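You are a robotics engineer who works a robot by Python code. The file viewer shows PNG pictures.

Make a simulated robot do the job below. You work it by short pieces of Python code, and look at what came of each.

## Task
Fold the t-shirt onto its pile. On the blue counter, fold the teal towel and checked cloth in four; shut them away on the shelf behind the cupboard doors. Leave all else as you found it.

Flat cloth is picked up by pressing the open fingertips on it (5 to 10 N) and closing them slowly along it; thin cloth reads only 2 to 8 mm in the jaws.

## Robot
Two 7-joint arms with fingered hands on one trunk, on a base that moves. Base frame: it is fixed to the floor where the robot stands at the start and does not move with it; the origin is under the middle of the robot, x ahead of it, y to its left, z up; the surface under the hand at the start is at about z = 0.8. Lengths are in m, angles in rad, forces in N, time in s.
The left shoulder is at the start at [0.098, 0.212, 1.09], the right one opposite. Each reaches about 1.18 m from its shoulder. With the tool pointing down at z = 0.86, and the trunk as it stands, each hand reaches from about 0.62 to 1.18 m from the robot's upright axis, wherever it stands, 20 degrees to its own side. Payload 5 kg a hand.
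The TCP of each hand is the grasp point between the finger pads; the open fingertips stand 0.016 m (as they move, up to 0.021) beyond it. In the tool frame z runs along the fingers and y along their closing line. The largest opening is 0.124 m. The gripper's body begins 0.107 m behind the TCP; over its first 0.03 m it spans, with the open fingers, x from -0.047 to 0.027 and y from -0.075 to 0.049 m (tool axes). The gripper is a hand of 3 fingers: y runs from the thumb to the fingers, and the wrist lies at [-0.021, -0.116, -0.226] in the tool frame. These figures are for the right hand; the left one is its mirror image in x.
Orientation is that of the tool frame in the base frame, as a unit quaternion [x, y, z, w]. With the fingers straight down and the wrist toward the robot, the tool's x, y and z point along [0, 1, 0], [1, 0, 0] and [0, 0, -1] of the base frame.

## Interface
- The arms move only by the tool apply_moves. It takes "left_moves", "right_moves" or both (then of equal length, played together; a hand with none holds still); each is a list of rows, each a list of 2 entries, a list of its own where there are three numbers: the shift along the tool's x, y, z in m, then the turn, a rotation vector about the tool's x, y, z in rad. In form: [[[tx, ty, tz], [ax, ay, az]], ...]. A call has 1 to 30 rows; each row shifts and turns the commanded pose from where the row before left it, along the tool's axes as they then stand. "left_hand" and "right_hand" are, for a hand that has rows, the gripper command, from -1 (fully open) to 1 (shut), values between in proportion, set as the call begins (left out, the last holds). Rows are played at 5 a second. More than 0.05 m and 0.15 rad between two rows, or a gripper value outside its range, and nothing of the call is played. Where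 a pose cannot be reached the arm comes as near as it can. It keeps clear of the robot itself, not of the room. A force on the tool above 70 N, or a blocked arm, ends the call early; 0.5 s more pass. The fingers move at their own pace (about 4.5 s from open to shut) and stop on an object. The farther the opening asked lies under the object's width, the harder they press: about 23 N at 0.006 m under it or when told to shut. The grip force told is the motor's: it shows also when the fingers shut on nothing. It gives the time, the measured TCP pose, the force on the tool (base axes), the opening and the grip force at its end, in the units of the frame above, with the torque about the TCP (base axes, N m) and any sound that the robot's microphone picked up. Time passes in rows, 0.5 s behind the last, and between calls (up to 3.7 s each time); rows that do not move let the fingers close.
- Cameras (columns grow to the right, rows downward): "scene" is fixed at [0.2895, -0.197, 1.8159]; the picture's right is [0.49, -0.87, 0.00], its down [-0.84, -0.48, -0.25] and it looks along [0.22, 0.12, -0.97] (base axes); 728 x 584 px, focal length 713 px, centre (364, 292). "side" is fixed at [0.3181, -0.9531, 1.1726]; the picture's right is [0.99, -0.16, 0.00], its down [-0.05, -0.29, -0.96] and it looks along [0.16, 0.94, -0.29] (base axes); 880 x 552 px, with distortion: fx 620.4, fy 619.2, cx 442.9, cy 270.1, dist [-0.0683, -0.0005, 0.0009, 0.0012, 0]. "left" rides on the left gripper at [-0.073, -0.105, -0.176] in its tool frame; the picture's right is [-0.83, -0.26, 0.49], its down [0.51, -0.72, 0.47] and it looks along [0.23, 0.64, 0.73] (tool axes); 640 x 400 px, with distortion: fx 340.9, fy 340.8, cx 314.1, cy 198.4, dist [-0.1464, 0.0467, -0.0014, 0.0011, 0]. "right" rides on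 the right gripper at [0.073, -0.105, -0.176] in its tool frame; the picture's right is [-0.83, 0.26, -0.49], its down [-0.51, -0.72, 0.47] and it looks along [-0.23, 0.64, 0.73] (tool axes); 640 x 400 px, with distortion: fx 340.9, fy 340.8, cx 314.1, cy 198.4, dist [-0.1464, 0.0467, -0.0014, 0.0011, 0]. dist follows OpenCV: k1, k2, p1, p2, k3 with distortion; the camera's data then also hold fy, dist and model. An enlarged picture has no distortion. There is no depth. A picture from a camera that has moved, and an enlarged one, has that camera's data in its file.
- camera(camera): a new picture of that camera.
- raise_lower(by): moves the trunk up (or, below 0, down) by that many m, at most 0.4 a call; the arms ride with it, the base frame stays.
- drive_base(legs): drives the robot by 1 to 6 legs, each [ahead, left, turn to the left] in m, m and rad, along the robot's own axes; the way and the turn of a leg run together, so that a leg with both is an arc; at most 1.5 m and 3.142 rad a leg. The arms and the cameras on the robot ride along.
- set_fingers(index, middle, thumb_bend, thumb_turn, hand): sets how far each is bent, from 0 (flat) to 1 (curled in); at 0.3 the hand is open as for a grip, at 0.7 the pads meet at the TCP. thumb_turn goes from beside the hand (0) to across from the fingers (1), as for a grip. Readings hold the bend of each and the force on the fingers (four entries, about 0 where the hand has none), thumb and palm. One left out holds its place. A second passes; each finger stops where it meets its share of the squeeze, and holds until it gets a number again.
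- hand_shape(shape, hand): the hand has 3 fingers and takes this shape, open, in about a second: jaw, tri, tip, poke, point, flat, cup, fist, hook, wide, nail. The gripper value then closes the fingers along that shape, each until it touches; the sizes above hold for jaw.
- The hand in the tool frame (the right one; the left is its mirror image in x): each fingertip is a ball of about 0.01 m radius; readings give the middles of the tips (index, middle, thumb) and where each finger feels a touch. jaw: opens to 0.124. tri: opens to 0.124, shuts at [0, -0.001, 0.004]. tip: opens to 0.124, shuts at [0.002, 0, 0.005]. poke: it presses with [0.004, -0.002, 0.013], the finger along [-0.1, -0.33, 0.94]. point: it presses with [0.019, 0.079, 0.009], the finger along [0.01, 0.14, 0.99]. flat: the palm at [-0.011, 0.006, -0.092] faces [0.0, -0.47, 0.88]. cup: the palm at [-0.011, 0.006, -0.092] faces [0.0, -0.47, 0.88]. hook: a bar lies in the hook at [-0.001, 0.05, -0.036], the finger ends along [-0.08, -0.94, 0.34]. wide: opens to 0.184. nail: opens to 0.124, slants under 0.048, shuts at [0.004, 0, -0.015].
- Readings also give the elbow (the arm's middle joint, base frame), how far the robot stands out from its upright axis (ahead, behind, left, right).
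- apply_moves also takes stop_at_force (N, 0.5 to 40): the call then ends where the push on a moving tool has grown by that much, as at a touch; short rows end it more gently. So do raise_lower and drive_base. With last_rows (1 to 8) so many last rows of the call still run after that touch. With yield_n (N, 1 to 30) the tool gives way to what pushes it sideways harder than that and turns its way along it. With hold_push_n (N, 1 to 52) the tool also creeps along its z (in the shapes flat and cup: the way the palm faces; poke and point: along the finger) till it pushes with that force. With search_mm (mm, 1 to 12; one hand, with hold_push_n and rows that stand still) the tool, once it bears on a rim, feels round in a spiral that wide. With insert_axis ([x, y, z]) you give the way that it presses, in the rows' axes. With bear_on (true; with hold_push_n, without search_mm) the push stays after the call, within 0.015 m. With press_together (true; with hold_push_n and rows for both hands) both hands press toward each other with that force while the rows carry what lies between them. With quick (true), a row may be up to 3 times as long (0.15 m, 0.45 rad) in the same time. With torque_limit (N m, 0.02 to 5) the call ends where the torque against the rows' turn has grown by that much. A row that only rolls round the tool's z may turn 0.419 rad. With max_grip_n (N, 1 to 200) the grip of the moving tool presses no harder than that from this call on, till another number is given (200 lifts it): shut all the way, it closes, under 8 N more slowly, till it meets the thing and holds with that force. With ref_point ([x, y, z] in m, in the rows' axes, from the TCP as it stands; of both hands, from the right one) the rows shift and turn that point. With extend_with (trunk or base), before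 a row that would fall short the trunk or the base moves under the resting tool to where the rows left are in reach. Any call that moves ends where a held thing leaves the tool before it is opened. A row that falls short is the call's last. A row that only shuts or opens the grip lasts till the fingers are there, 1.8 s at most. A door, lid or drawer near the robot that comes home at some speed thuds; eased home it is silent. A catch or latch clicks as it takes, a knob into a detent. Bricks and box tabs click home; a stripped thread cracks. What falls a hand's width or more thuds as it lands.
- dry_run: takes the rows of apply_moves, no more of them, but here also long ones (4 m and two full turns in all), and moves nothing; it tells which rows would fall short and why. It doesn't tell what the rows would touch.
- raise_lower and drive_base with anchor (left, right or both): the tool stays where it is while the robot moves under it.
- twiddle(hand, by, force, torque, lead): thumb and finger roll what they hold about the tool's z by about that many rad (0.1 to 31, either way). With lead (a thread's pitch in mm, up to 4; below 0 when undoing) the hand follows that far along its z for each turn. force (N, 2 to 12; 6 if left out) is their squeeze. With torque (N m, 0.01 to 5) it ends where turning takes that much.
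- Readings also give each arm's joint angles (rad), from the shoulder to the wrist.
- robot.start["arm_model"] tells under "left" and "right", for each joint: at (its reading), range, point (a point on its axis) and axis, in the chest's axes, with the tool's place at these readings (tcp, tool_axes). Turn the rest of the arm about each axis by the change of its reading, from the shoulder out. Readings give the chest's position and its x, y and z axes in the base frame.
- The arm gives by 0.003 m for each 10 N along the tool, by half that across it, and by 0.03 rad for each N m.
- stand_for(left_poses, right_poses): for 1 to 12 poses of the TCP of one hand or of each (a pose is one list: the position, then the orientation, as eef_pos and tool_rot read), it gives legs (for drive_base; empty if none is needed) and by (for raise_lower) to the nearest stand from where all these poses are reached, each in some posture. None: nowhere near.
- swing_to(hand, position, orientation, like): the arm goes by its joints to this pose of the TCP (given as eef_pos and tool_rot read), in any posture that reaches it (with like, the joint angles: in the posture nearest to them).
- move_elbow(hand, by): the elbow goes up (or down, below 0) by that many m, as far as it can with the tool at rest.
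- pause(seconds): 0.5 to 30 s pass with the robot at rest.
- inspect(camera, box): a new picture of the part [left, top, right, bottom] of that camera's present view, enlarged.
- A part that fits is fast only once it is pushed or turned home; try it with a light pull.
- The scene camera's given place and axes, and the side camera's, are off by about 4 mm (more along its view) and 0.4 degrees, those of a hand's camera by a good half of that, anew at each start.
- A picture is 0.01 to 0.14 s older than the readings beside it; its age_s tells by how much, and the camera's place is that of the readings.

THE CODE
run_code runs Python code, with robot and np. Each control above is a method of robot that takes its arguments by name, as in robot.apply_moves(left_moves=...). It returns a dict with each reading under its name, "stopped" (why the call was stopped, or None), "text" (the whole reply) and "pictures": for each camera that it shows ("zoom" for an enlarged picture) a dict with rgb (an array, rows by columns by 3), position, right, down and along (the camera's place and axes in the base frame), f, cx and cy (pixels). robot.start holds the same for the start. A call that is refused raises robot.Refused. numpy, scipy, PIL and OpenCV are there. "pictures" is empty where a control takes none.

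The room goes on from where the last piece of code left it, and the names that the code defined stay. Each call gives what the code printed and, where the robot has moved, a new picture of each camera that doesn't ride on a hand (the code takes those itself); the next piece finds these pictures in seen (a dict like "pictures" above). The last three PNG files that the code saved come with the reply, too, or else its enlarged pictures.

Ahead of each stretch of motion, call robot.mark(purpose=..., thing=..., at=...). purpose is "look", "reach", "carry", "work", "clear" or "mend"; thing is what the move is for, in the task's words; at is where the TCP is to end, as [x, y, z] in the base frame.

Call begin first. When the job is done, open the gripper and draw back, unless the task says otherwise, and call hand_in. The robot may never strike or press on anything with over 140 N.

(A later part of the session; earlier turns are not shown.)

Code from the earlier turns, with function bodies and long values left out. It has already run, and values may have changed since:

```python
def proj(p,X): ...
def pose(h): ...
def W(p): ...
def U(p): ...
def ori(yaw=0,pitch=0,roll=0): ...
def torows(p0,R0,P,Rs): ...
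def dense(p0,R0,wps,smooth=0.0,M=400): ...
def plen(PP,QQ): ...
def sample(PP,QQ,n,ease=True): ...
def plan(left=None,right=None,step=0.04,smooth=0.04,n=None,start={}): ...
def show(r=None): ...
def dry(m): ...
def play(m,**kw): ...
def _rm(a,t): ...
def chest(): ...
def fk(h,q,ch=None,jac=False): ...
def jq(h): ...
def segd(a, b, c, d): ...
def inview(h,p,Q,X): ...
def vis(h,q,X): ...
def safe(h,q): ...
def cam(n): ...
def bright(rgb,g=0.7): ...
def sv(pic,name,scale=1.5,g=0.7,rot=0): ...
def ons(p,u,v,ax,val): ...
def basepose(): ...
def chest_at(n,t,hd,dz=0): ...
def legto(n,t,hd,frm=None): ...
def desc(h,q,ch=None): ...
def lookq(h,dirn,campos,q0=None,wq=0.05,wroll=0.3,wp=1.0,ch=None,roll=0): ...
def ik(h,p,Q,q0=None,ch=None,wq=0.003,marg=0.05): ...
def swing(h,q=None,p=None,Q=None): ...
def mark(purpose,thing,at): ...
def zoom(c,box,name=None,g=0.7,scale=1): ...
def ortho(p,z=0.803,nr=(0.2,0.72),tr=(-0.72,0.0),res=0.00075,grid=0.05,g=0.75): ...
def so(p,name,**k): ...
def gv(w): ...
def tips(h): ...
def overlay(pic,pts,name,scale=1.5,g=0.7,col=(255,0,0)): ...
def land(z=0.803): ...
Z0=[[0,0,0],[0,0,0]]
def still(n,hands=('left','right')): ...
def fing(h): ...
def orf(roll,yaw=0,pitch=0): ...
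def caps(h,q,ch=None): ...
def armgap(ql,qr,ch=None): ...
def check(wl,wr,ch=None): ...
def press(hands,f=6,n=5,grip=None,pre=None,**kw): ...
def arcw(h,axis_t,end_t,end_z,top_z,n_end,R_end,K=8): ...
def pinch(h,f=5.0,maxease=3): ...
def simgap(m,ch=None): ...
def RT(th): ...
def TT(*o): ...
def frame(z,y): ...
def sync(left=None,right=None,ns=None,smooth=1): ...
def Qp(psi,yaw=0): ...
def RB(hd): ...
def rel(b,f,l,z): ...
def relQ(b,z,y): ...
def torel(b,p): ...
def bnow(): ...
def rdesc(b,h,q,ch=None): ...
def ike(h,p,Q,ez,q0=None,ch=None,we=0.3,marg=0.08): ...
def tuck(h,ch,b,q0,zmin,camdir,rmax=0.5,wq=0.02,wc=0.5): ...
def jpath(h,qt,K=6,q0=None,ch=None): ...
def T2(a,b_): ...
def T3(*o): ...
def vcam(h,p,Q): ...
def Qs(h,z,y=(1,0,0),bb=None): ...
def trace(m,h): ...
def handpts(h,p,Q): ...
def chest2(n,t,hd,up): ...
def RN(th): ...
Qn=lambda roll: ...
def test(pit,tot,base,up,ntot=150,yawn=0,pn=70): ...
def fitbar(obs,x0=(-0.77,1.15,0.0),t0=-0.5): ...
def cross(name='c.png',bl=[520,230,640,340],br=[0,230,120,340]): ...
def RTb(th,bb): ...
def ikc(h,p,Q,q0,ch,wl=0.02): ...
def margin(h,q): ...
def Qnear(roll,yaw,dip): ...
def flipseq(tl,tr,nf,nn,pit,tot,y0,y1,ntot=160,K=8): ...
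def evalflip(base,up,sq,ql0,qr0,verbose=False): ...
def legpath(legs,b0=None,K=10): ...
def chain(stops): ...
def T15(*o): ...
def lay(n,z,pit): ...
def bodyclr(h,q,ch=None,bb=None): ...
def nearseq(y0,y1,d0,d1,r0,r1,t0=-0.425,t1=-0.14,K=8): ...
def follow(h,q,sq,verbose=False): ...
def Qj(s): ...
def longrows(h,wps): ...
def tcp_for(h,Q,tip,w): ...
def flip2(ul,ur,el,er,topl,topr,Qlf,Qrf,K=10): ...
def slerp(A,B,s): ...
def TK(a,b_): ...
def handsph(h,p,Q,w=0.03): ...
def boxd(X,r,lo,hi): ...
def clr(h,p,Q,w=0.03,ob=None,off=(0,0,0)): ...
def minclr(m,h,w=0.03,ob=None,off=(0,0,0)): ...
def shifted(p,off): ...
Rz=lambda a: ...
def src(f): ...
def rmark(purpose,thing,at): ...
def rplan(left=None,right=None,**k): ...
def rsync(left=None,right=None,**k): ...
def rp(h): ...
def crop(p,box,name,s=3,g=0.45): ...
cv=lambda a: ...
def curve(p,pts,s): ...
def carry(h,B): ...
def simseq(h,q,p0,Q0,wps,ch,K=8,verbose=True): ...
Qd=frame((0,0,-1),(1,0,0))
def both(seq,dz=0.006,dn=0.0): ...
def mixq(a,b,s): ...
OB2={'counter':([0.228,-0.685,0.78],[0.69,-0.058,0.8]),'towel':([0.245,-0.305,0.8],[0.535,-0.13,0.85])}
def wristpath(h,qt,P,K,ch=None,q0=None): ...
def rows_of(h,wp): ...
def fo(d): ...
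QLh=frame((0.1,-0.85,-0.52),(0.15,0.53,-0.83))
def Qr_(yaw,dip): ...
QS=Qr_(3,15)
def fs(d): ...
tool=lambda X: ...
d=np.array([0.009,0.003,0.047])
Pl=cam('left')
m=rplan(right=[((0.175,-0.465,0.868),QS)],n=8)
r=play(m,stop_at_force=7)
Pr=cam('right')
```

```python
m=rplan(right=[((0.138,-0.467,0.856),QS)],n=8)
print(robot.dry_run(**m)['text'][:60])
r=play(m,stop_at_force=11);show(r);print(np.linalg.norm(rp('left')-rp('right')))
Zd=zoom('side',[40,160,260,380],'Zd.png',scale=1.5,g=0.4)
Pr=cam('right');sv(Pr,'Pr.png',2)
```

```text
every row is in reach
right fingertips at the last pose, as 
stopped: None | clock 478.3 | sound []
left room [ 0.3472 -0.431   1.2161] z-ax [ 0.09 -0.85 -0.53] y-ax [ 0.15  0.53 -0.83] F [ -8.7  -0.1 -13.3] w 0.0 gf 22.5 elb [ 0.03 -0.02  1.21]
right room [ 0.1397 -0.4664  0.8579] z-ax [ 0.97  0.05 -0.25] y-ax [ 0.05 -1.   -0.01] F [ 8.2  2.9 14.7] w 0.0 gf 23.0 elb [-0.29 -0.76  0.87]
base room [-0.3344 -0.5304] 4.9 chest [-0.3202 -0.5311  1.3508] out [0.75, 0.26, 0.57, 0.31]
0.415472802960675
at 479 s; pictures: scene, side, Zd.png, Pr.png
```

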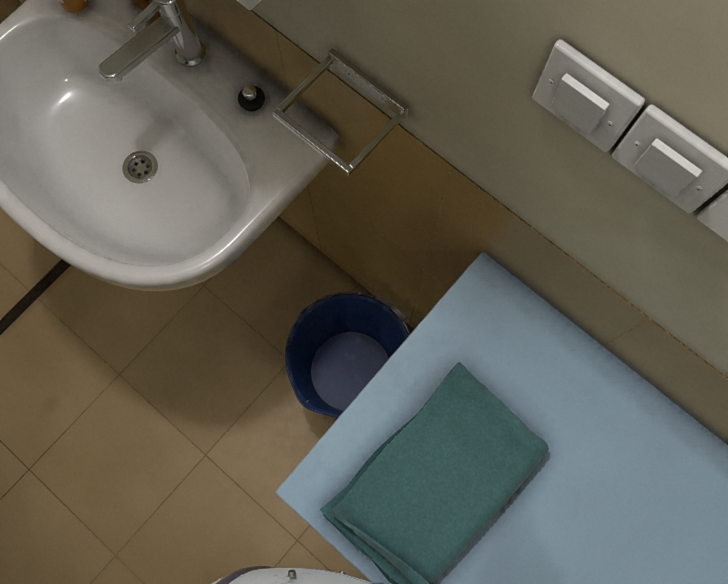

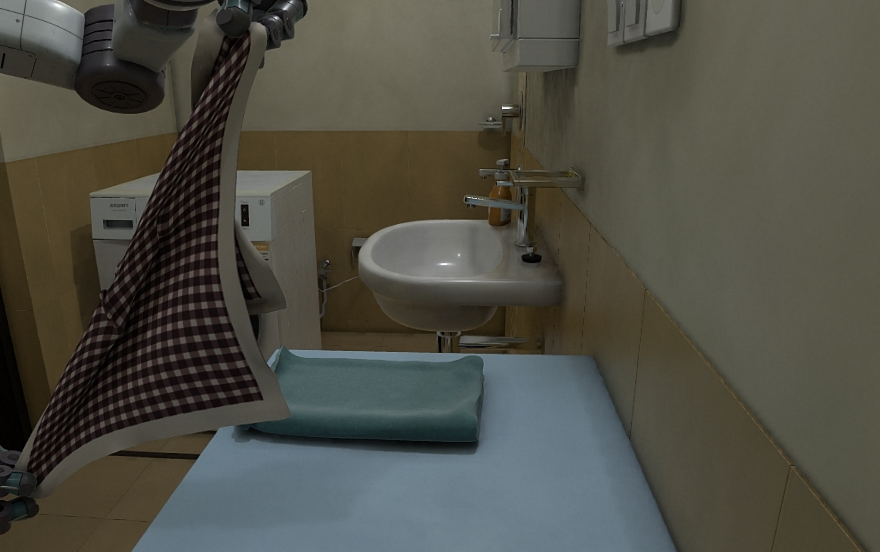

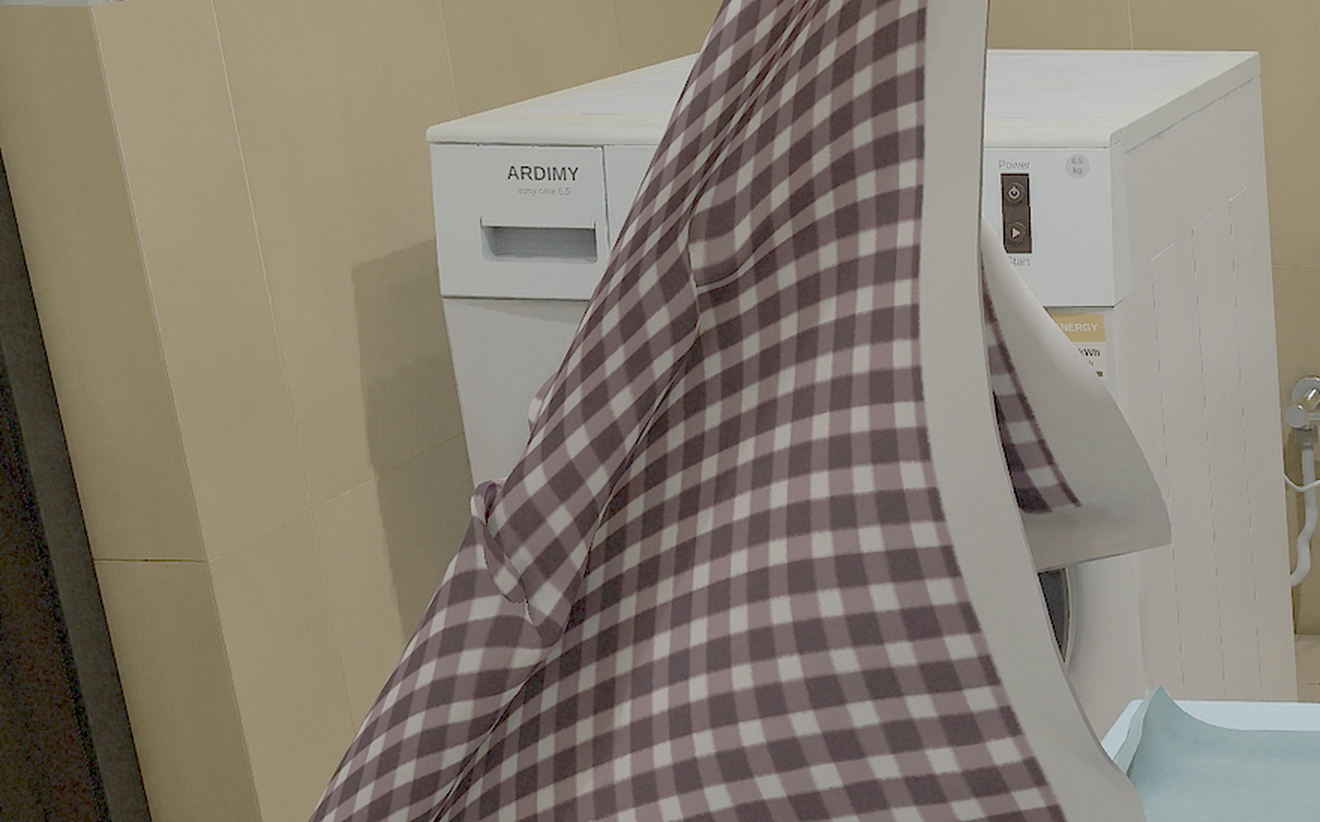

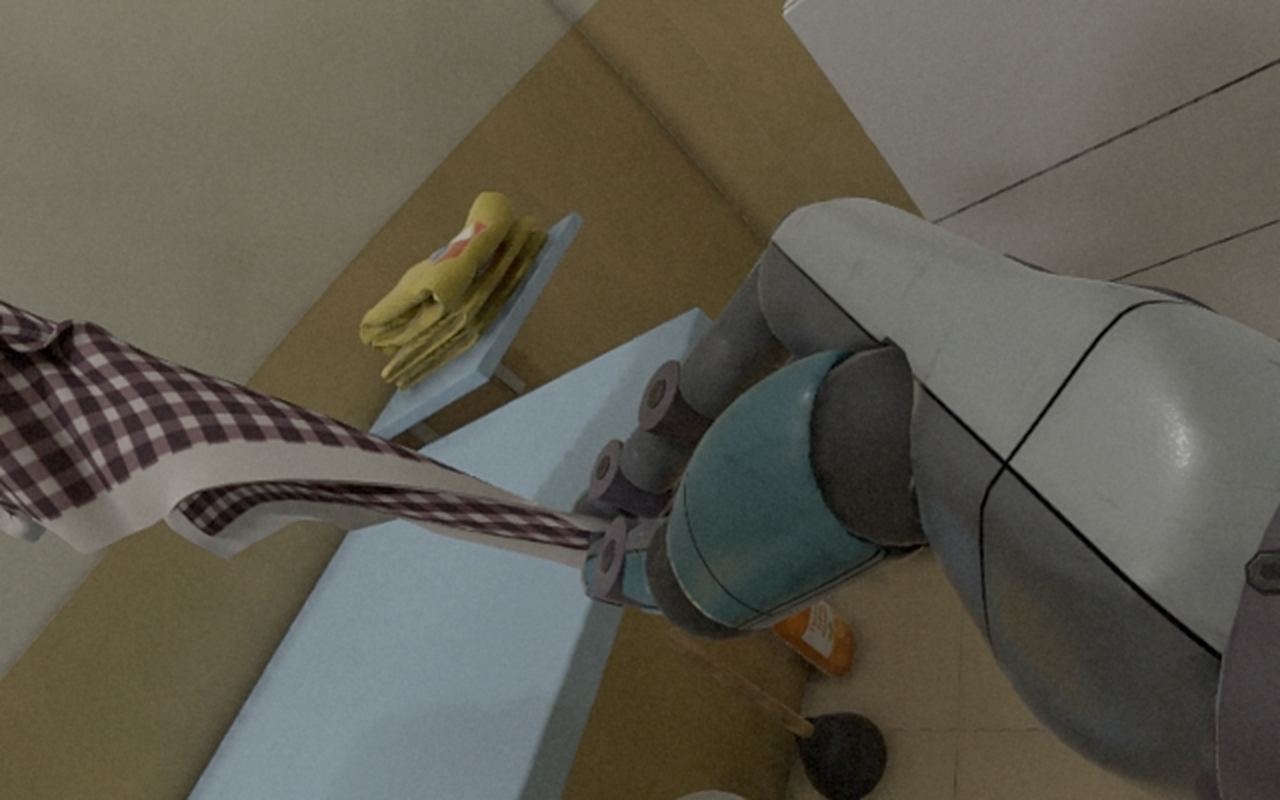

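```python
QLg=frame((0.05,-0.93,-0.36),(1,0,0.05))
Lw=[((0.345,-0.40,1.19),mixq(QLh,QLg,0.2)),((0.34,-0.33,1.08),mixq(QLh,QLg,0.6)),((0.335,-0.40,0.945),QLg)]
Rw=[((0.24,-0.53,0.95),mixq(QS,Qd,0.3)),((0.32,-0.61,1.08),mixq(QS,Qd,0.7)),((0.35,-0.53,1.22),Qd)]
m=rsync(left=Lw,right=Rw,ns=[6,7,7],smooth=3)
tl_,tr_=trace(m,'left'),trace(m,'right')
print([round(float(np.linalg.norm(a[0]-b_[0])),3) for a,b_ in zip(tl_,tr_)]);g_=simgap(m);print(g_)
for h in('left','right'): desc(h,g_[2][h]);print(max(np.linalg.norm(a) for t,a in m[h+'_moves']),minclr(m,h,0,OB2))
print(robot.dry_run(**m)['text'])
```

```text
[0.392, 0.369, 0.347, 0.327, 0.308, 0.289, 0.271, 0.256, 0.248, 0.246, 0.25, 0.258, 0.261, 0.257, 0.249, 0.246, 0.25, 0.262, 0.28, 0.305]
((np.float64(0.186), 'fing', 'fing'), 9, {'left': array([ 0.6321,  0.763 , -0.6763,  1.7483,  1.7094, -0.4206,  0.3632]), 'right': array([ 1.4242,  0.4979, -0.8512,  1.999 ,  0.7317, -1.9571,  1.0727])})
 q [ 0.63  0.76 -0.68  1.75  1.71 -0.42  0.36] tcp [ 0.33 -0.4   0.95] cam [ 0.22 -0.27  1.07] along [ 0.69 -0.58 -0.44] right [-0.27 -0.77  0.58] elb [-0.19  0.01  1.02] wr [ 0.21 -0.19  1.  ]
0.0835202329043128 {'counter': 0.118, 'towel': 0.094}
 q [ 1.42  0.5  -0.85  2.    0.73 -1.96  1.07] tcp [ 0.35 -0.53  1.22] cam [ 0.25 -0.46  1.4 ] along [ 0.64 -0.23 -0.73] right [ 0.26 -0.83  0.49] elb [ 0.14 -0.91  1.2 ] wr [ 0.23 -0.55  1.45]
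0.10944086809829844 {'counter': 0.08, 'towel': 0.174}
every row is in reach
left fingertips at the last pose, as now bent (base frame): [[0.26, -0.47, 0.955], [0.258, -0.461, 0.932], [0.247, -0.462, 0.946]]
right fingertips at the last pose, as now bent (base frame): [[0.243, -0.578, 1.21], [0.235, -0.603, 1.21], [0.227, -0.585, 1.211]]
at 479 s; pictures: scene, side
```

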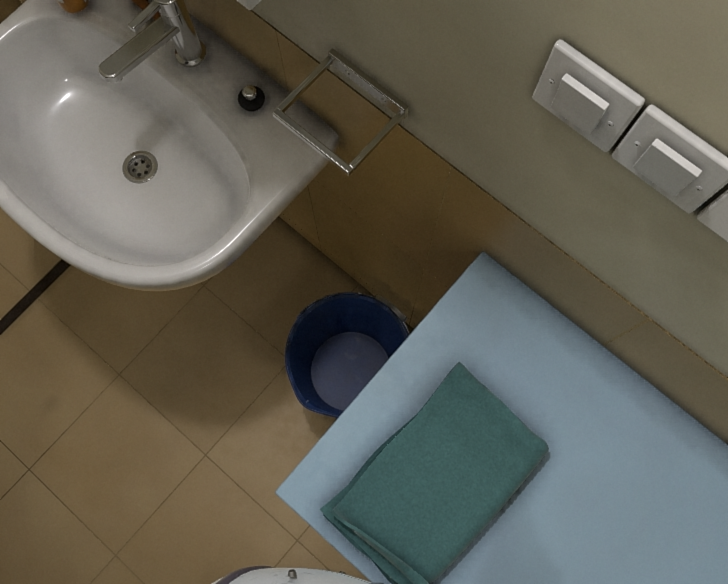

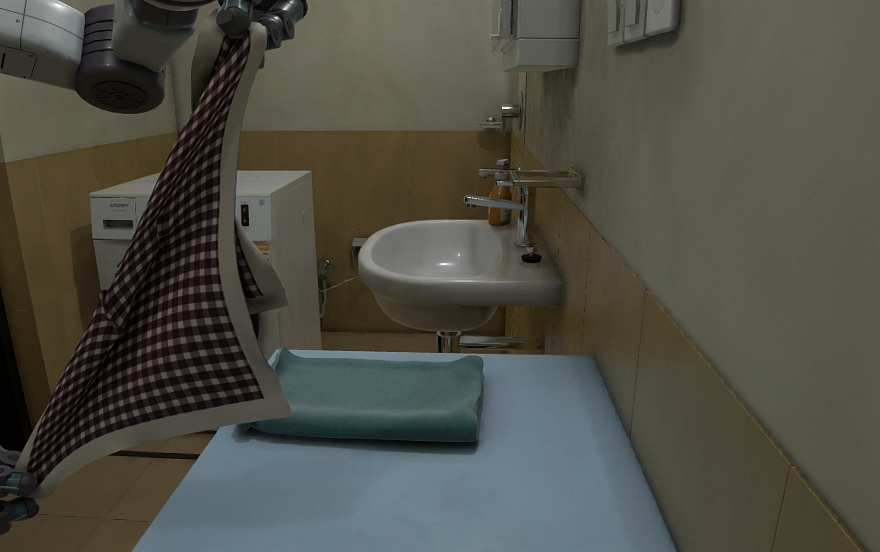

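```python
rmark('mend','checked cloth',(0.335,-0.37,0.96))
r=play(m)
m={'left_moves':[Z0]*3+rplan(left=[((0.335,-0.365,0.958),QLg)],n=3)['left_moves']+[Z0]*4}
r=play(m,left_hand=gv(0.032));show(r);print(jq('left'),jq('right'))
Zl=zoom('left',[260,150,560,400],'Zl.png',scale=2)
Zr=zoom('right',[90,220,310,390],'Zr.png',scale=2)
Zd=zoom('side',[80,200,400,530],'Zd.png',scale=1.5,g=0.5)
```

```text
stopped: None | clock 486.6 | sound []
left room [ 0.3351 -0.366   0.9592] z-ax [ 0.05 -0.93 -0.36] y-ax [1.   0.03 0.06] F [-1.7  0.1 -1.6] w 0.0333 gf 0.1 elb [-0.19  0.03  1.04]
right room [ 0.3486 -0.5284  1.2151] z-ax [-0.01 -0.   -1.  ] y-ax [ 1.   -0.   -0.01] F [0.9 1.  0.8] w 0.0 gf 23.1 elb [ 0.14 -0.89  1.17]
base room [-0.3344 -0.5304] 4.9 chest [-0.3199 -0.5309  1.3506] out [0.75, 0.26, 0.64, 0.49]
[ 0.651  0.829 -0.677  1.747  1.84  -0.433  0.283] [ 1.361  0.447 -0.775  2.     0.661 -2.011  1.014]
at 488 s; pictures: scene, side, Zl.png, Zr.png, Zd.png
```

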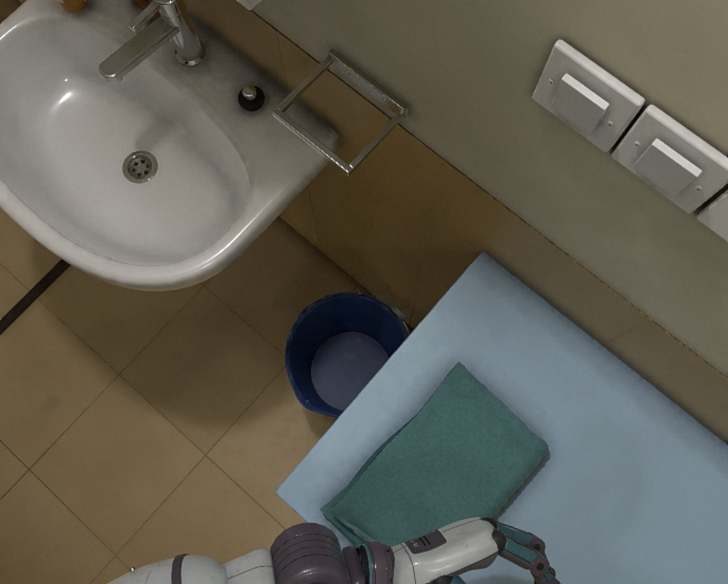

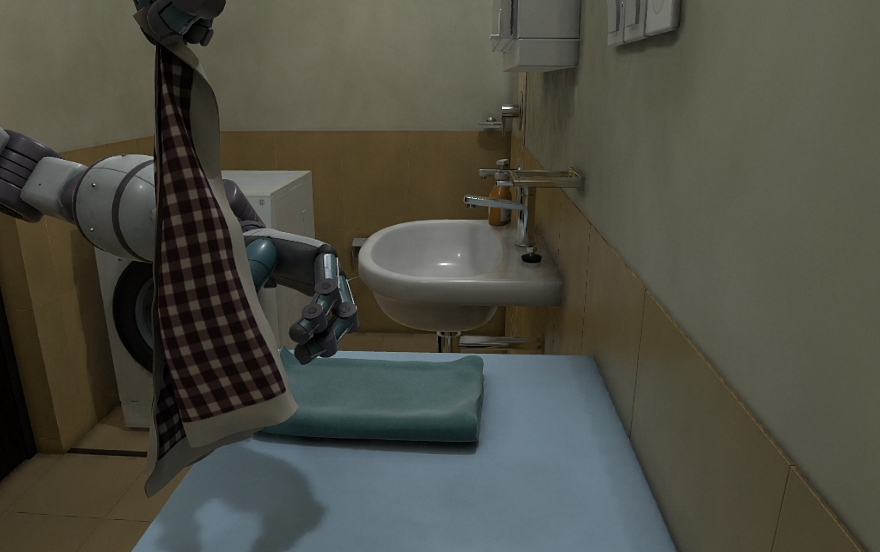

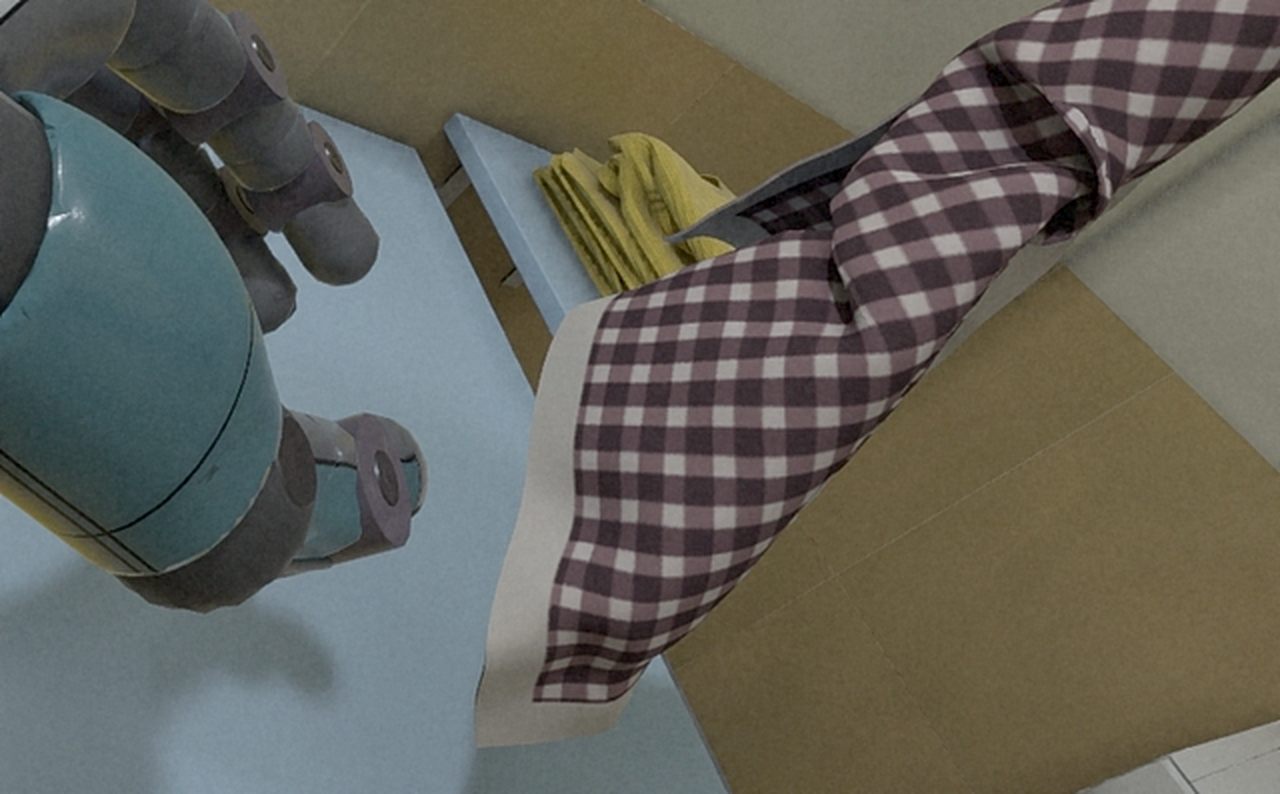

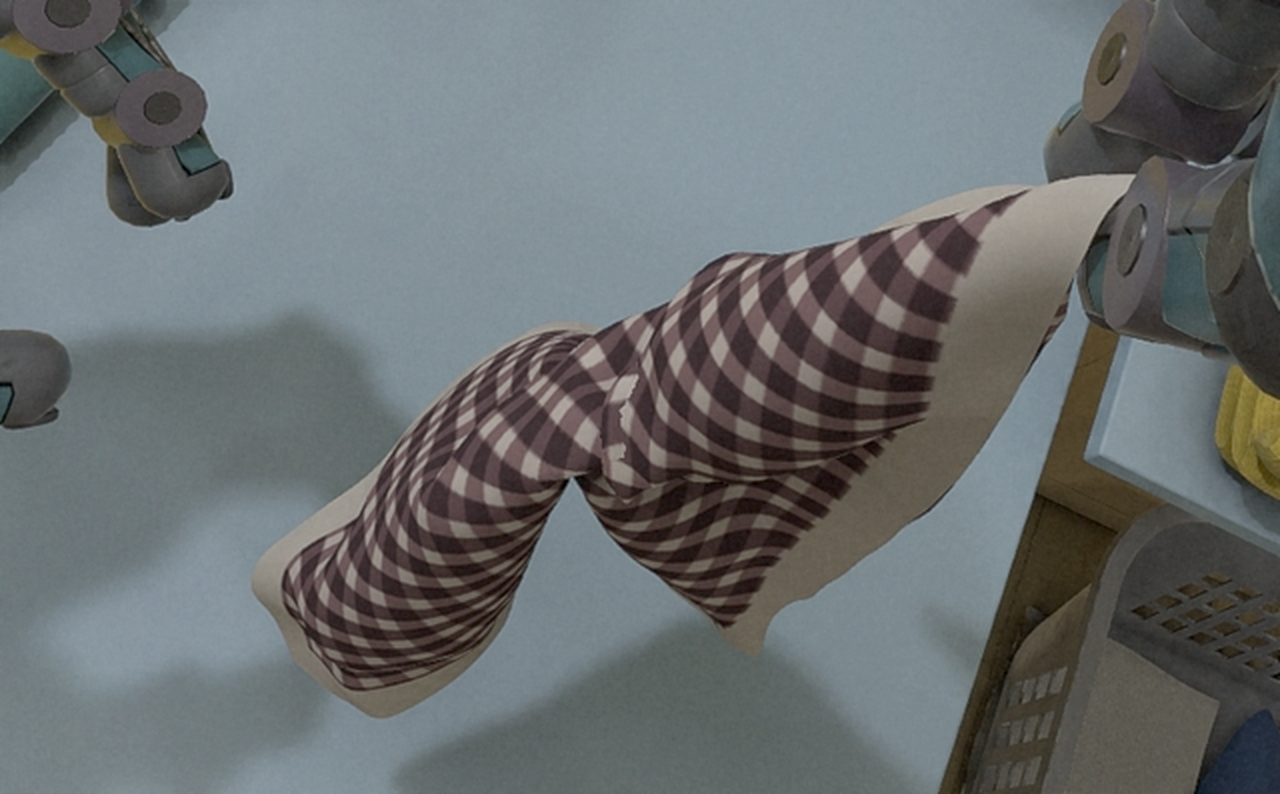

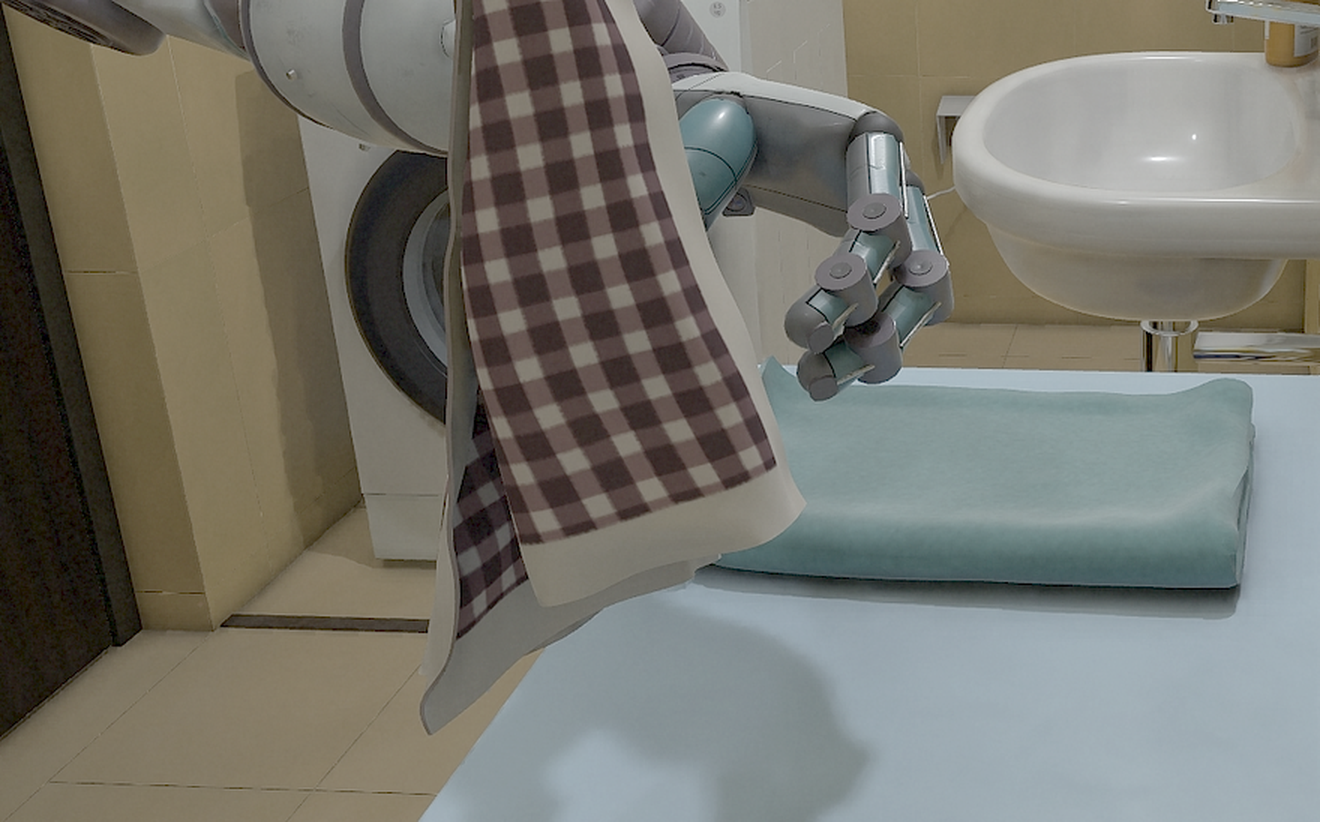

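```python
for f in [rplan, rsync, rmark, rp, frame, TT, ons, play, dry, show, both, cam, zoom, sv, so, shifted, Qnear, Qr_, mixq, gv, still]:
    try:
        src(f)
    except Exception as e:
        print('ERR', f, e)
print(rp('left'), rp('right'))
```

```text
[ 0.3351 -0.366   0.9592] [ 0.3486 -0.5284  1.2151]
at 488 s; pictures: none, as the robot has not moved
```

```python
for f in [rplan, rsync, rmark, rp, frame, TT, ons, play, dry, show, both, cam, zoom, sv, so, shifted, Qnear, Qr_, mixq, gv, still]:
    try:
        r_=src(f)
        print(r_)
    except Exception as e:
        print('ERR', f, e)
```

```text
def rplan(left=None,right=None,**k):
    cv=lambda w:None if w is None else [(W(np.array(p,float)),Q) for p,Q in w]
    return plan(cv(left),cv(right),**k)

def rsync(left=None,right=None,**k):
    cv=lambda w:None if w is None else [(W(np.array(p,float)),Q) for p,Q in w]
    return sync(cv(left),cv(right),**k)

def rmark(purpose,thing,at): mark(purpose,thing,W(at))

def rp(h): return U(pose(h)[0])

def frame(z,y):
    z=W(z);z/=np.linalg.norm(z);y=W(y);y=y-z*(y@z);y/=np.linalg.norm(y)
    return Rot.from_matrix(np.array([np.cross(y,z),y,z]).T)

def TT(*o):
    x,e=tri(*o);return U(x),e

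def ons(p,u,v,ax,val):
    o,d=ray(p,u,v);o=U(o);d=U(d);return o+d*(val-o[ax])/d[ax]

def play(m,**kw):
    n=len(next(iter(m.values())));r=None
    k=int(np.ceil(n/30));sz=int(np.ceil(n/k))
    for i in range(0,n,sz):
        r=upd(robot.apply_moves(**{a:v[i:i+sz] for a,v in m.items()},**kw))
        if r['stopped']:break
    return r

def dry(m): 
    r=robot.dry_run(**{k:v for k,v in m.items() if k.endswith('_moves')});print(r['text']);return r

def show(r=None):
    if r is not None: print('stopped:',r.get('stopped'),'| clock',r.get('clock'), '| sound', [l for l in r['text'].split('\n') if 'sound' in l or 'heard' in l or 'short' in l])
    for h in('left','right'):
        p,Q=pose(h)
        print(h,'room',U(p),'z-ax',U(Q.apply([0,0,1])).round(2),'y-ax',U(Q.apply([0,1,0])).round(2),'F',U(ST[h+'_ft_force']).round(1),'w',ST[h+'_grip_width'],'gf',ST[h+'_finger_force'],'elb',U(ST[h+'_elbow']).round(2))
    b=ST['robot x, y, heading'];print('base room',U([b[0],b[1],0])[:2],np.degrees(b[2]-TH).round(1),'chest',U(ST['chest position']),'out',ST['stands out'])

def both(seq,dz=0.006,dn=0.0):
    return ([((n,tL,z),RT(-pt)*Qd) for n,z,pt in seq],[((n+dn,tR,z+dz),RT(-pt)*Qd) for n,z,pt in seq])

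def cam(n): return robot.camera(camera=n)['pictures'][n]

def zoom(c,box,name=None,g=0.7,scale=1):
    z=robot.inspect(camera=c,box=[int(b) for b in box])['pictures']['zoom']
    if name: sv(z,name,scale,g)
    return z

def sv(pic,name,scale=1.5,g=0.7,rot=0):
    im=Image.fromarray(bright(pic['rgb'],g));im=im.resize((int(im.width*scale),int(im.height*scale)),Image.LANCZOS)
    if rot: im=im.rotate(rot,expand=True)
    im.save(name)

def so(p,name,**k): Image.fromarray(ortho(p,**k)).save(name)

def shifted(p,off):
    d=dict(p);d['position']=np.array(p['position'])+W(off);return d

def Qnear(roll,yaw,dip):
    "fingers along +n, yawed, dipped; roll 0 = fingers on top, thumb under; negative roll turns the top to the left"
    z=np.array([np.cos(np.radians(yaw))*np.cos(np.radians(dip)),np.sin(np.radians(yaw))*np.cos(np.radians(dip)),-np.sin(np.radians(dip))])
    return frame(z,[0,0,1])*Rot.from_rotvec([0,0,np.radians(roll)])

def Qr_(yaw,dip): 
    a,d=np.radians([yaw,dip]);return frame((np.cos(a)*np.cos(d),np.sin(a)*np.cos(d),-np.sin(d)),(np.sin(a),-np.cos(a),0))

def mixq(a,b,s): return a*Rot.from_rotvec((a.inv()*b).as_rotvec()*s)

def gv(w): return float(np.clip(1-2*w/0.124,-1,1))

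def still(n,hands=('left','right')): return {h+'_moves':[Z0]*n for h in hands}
at 488 s; pictures: none, as the robot has not moved
```

```python
show()
Pl=cam('left');Pr=cam('right');Pd=cam('side');Ps=cam('scene')
sv(Pl,'l.png',2);sv(Pr,'r.png',2);sv(Pd,'d.png',1.5)
for P in (Pl,Pr,Pd): print(U(P['position']),U(P['along']).round(2))
```

```text
left room [ 0.3351 -0.366   0.9592] z-ax [ 0.05 -0.93 -0.36] y-ax [1.   0.03 0.06] F [-1.7  0.1 -1.6] w 0.0333 gf 0.1 elb [-0.19  0.03  1.04]
right room [ 0.3486 -0.5284  1.2151] z-ax [-0.01 -0.   -1.  ] y-ax [ 1.   -0.   -0.01] F [0.9 1.  0.8] w 0.0 gf 23.1 elb [ 0.14 -0.89  1.17]
base room [-0.3344 -0.5304] 4.9 chest [-0.3199 -0.5309  1.3506] out [0.75, 0.26, 0.64, 0.49]
[ 0.2195 -0.2316  1.0857] [ 0.69 -0.58 -0.44]
[ 0.2446 -0.4545  1.3916] [ 0.64 -0.23 -0.74]
[ 0.5007 -0.8711  1.1726] [-0.03  0.96 -0.29]
at 488 s; pictures: l.png, r.png, d.png
```

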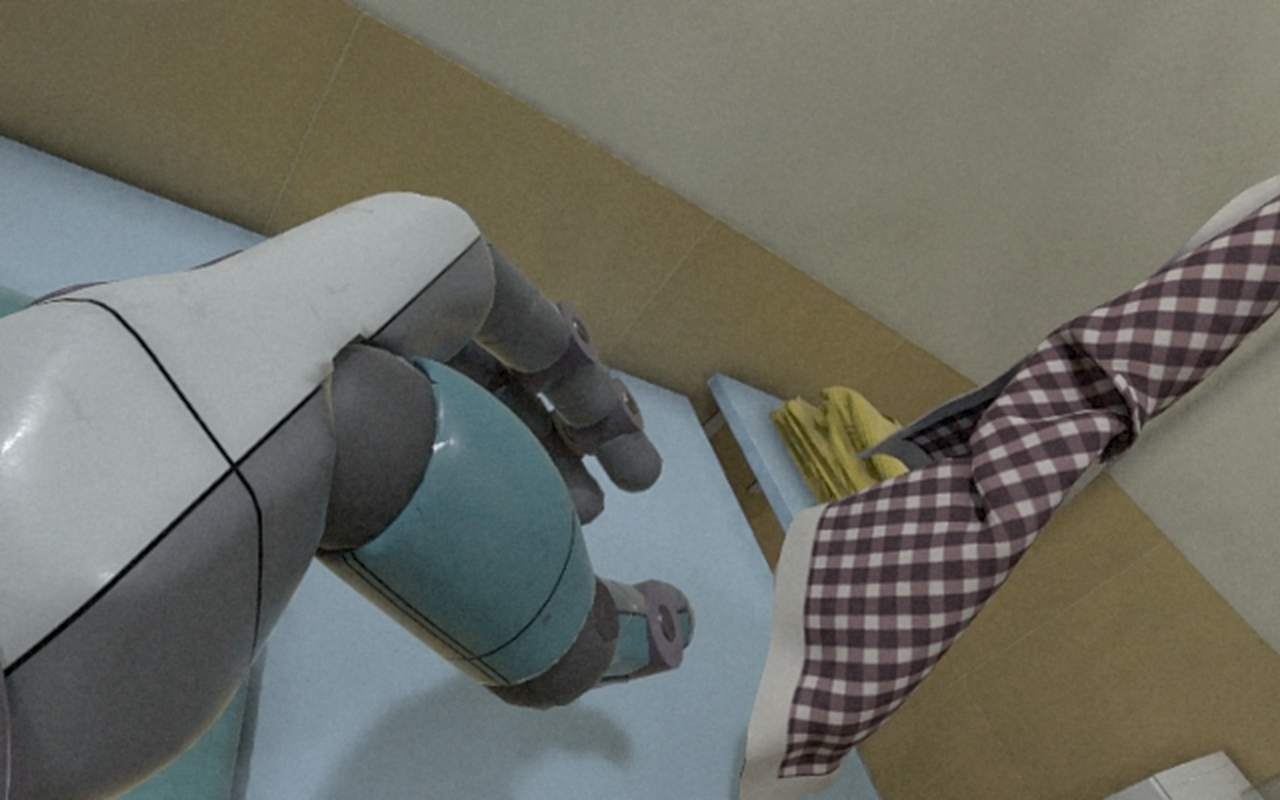

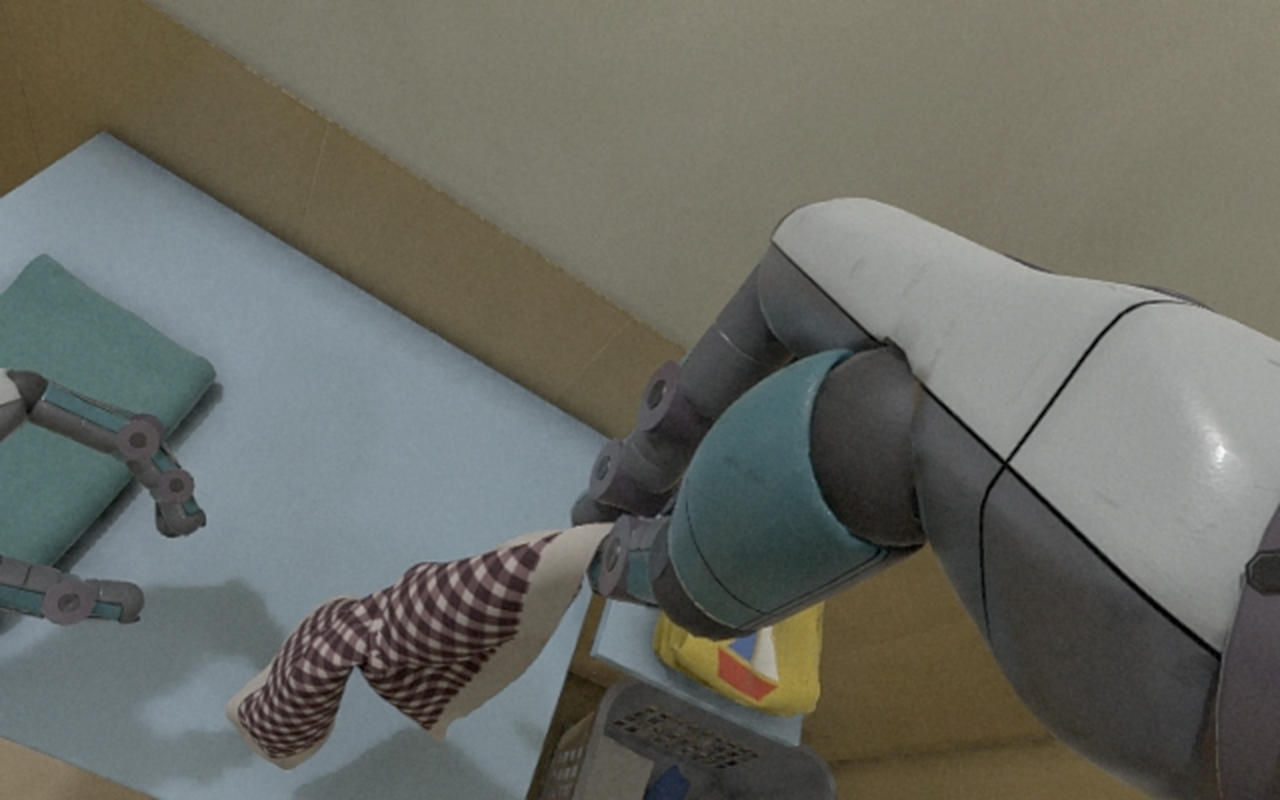

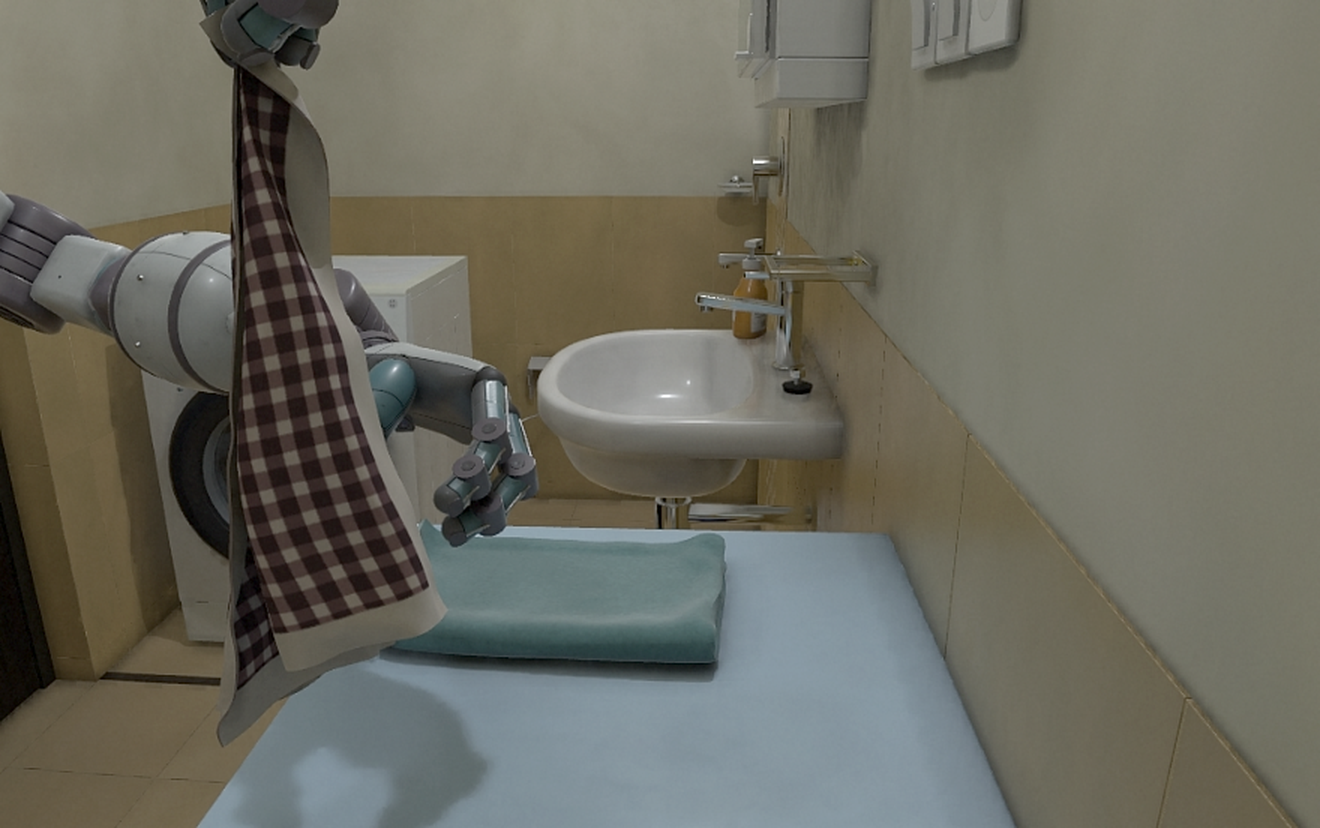

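```python
zd=zoom('side',[90,0,390,520],'zd.png',0.6,1.5)
zl=zoom('left',[340,70,640,400],'zl.png',0.6,1.5)
zr=zoom('right',[90,220,350,400],'zr.png',0.6,1.5)
print(zd['rgb'].shape,zl['rgb'].shape,zr['rgb'].shape)
```

```text
(548, 880, 3) (397, 640, 3) (397, 640, 3)
at 488 s; pictures: zd.png, zl.png, zr.png
```

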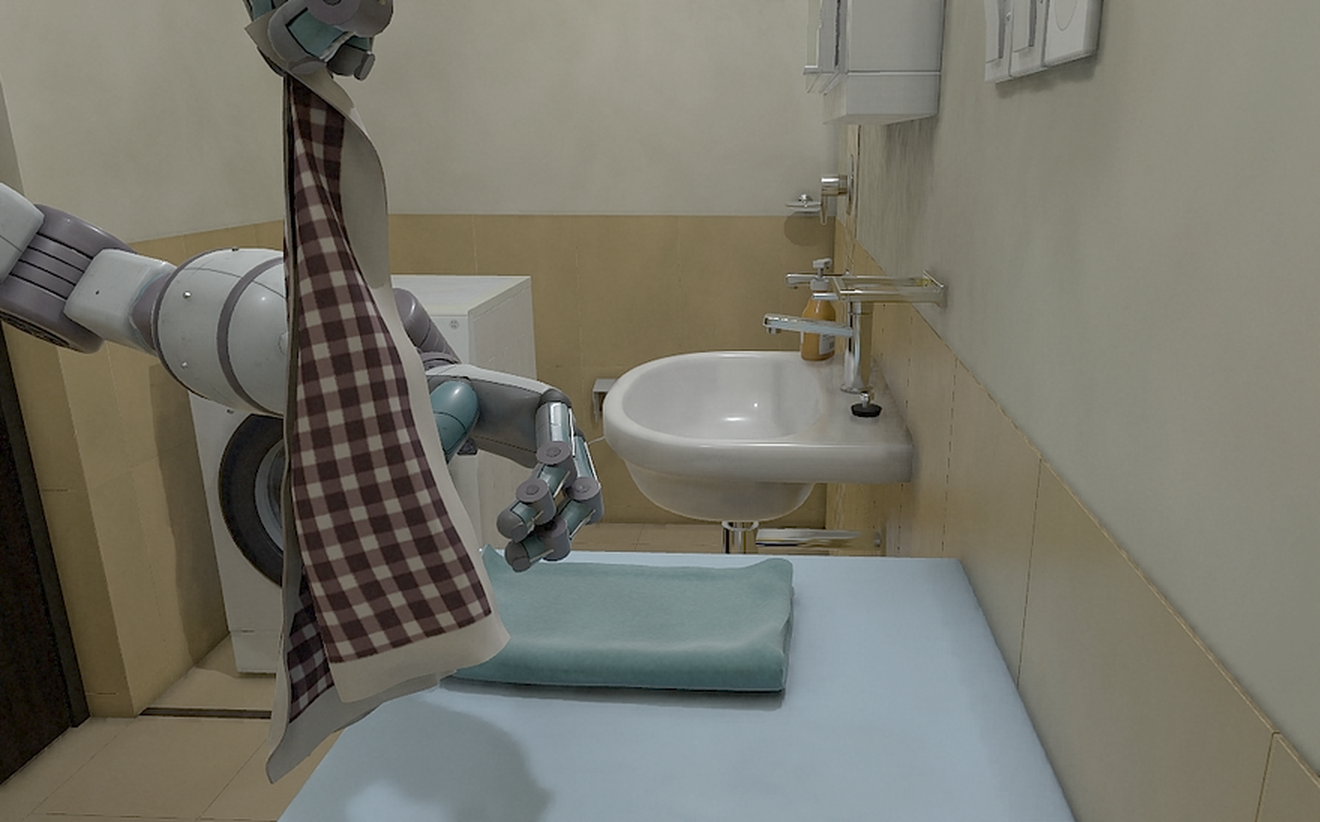

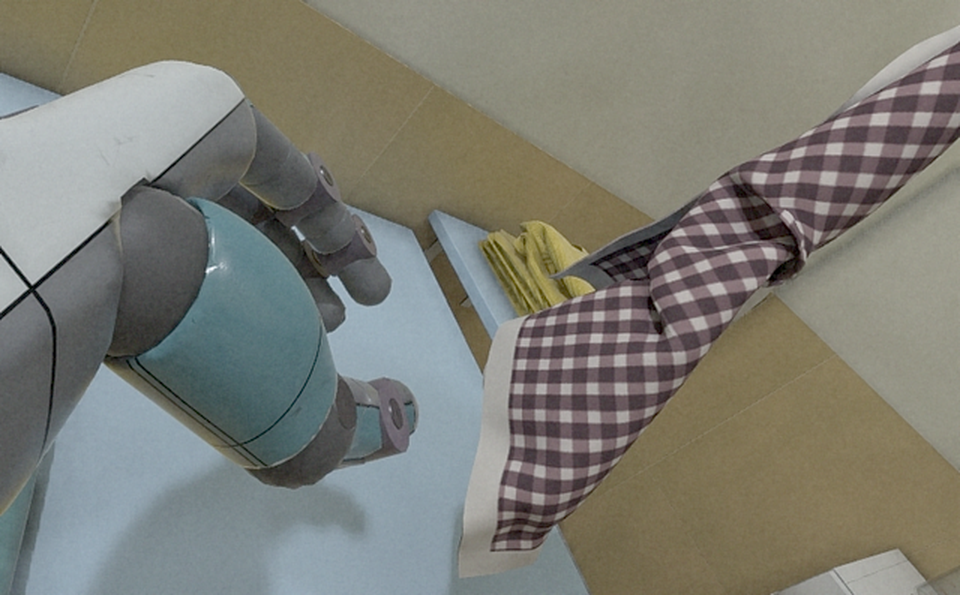

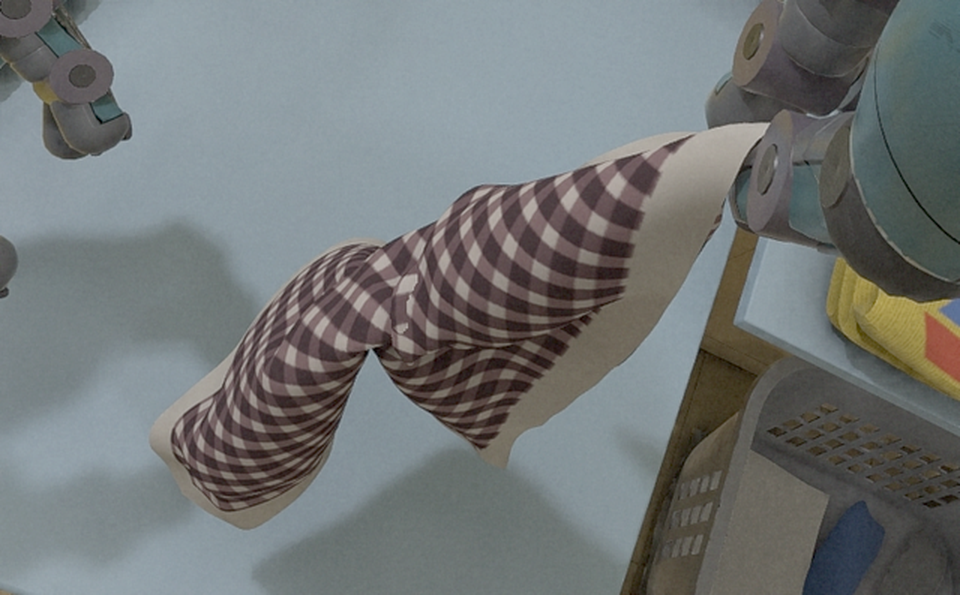

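```python
s=1.5
print('c1 side+left',TT((zd,510/s,637/s),(zl,553/s,276/s)))
print('L side+left',TT((zd,272/s,783/s),(zl,458/s,577/s)))
print('c2 side(340,700)+right',TT((zd,340/s,700/s),(zr,505/s,468/s)))
print('c2 side(283,600)+right',TT((zd,283/s,600/s),(zr,505/s,468/s)))
print('c1 side+right',TT((zd,510/s,637/s),(zr,505/s,468/s)))
print('L side+right',TT((zd,272/s,783/s),(zr,150/s,435/s)),TT((zd,272/s,783/s),(zr,245/s,530/s)))
# epipolar of right corner
for z in (0.85,0.88,0.9,0.92,0.95,0.98,1.0):
    p=ons(zr,505/s,468/s,2,z);print(z,p,np.array(proj(zd,W(p)))*s,np.array(proj(zl,W(p)))*s)
```

```text
c1 side+left (array([ 0.4008, -0.5319,  0.9808]), [0.0024, 0.0024])
L side+left (array([ 0.2693, -0.4828,  0.8687]), [0.0095, 0.0095])
c2 side(340,700)+right (array([ 0.3215, -0.5515,  0.9575]), [0.0115, 0.0115])
c2 side(283,600)+right (array([ 0.3086, -0.5447,  1.    ]), [0.0044, 0.0044])
c1 side+right (array([ 0.3529, -0.5393,  0.9721]), [0.0459, 0.0459])
L side+right (array([ 0.2672, -0.4494,  0.8551]), [0.0252, 0.0252]) (array([ 0.2659, -0.4886,  0.8737]), [0.0032, 0.0032])
Traceback (most recent call last):
  File "code241", line 10, in <module>
    p=ons(zr,505/s,468/s,2,z);print(z,p,np.array(proj(zd,W(p)))*s,np.array(proj(zl,W(p)))*s)
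                                        ~~~~~~~~^^^^^^^^^^^^^^^
ValueError: setting an array element with a sequence. The requested array has an inhomogeneous shape after 2 dimensions. The detected shape was (2, 1) + inhomogeneous part.
at 488 s; pictures: none, as the robot has not moved
```

```python
print(src(proj))
def pj(P,p,s=1):
    r=proj(P,W(np.array(p,float)));return np.array(r[0] if isinstance(r,tuple) else r).ravel()[:2]*s
for z in (0.85,0.88,0.9,0.92,0.95,0.98,1.0):
    p=ons(zr,505/s,468/s,2,z);print(z,p,pj(zd,p,s).round(),pj(zl,p,s).round())
print('c1 in right',pj(zr,(0.4008,-0.5319,0.9808),s))
```

```text
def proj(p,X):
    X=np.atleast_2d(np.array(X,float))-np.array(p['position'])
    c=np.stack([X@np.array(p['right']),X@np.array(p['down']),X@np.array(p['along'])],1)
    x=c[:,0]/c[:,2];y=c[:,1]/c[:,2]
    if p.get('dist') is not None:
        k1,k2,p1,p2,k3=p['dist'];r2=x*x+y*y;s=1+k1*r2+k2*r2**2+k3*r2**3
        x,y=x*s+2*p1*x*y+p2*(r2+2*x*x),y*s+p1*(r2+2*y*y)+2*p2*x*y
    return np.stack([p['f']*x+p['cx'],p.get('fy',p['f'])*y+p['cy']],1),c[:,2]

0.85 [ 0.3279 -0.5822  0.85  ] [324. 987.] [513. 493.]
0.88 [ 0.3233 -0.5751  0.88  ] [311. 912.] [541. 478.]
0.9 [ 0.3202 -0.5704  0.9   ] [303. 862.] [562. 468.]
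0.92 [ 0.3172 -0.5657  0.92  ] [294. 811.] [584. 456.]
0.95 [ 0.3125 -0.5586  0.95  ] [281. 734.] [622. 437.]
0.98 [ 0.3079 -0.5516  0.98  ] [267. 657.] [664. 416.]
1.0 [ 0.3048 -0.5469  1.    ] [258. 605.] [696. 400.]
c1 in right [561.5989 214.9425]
at 488 s; pictures: none, as the robot has not moved
```

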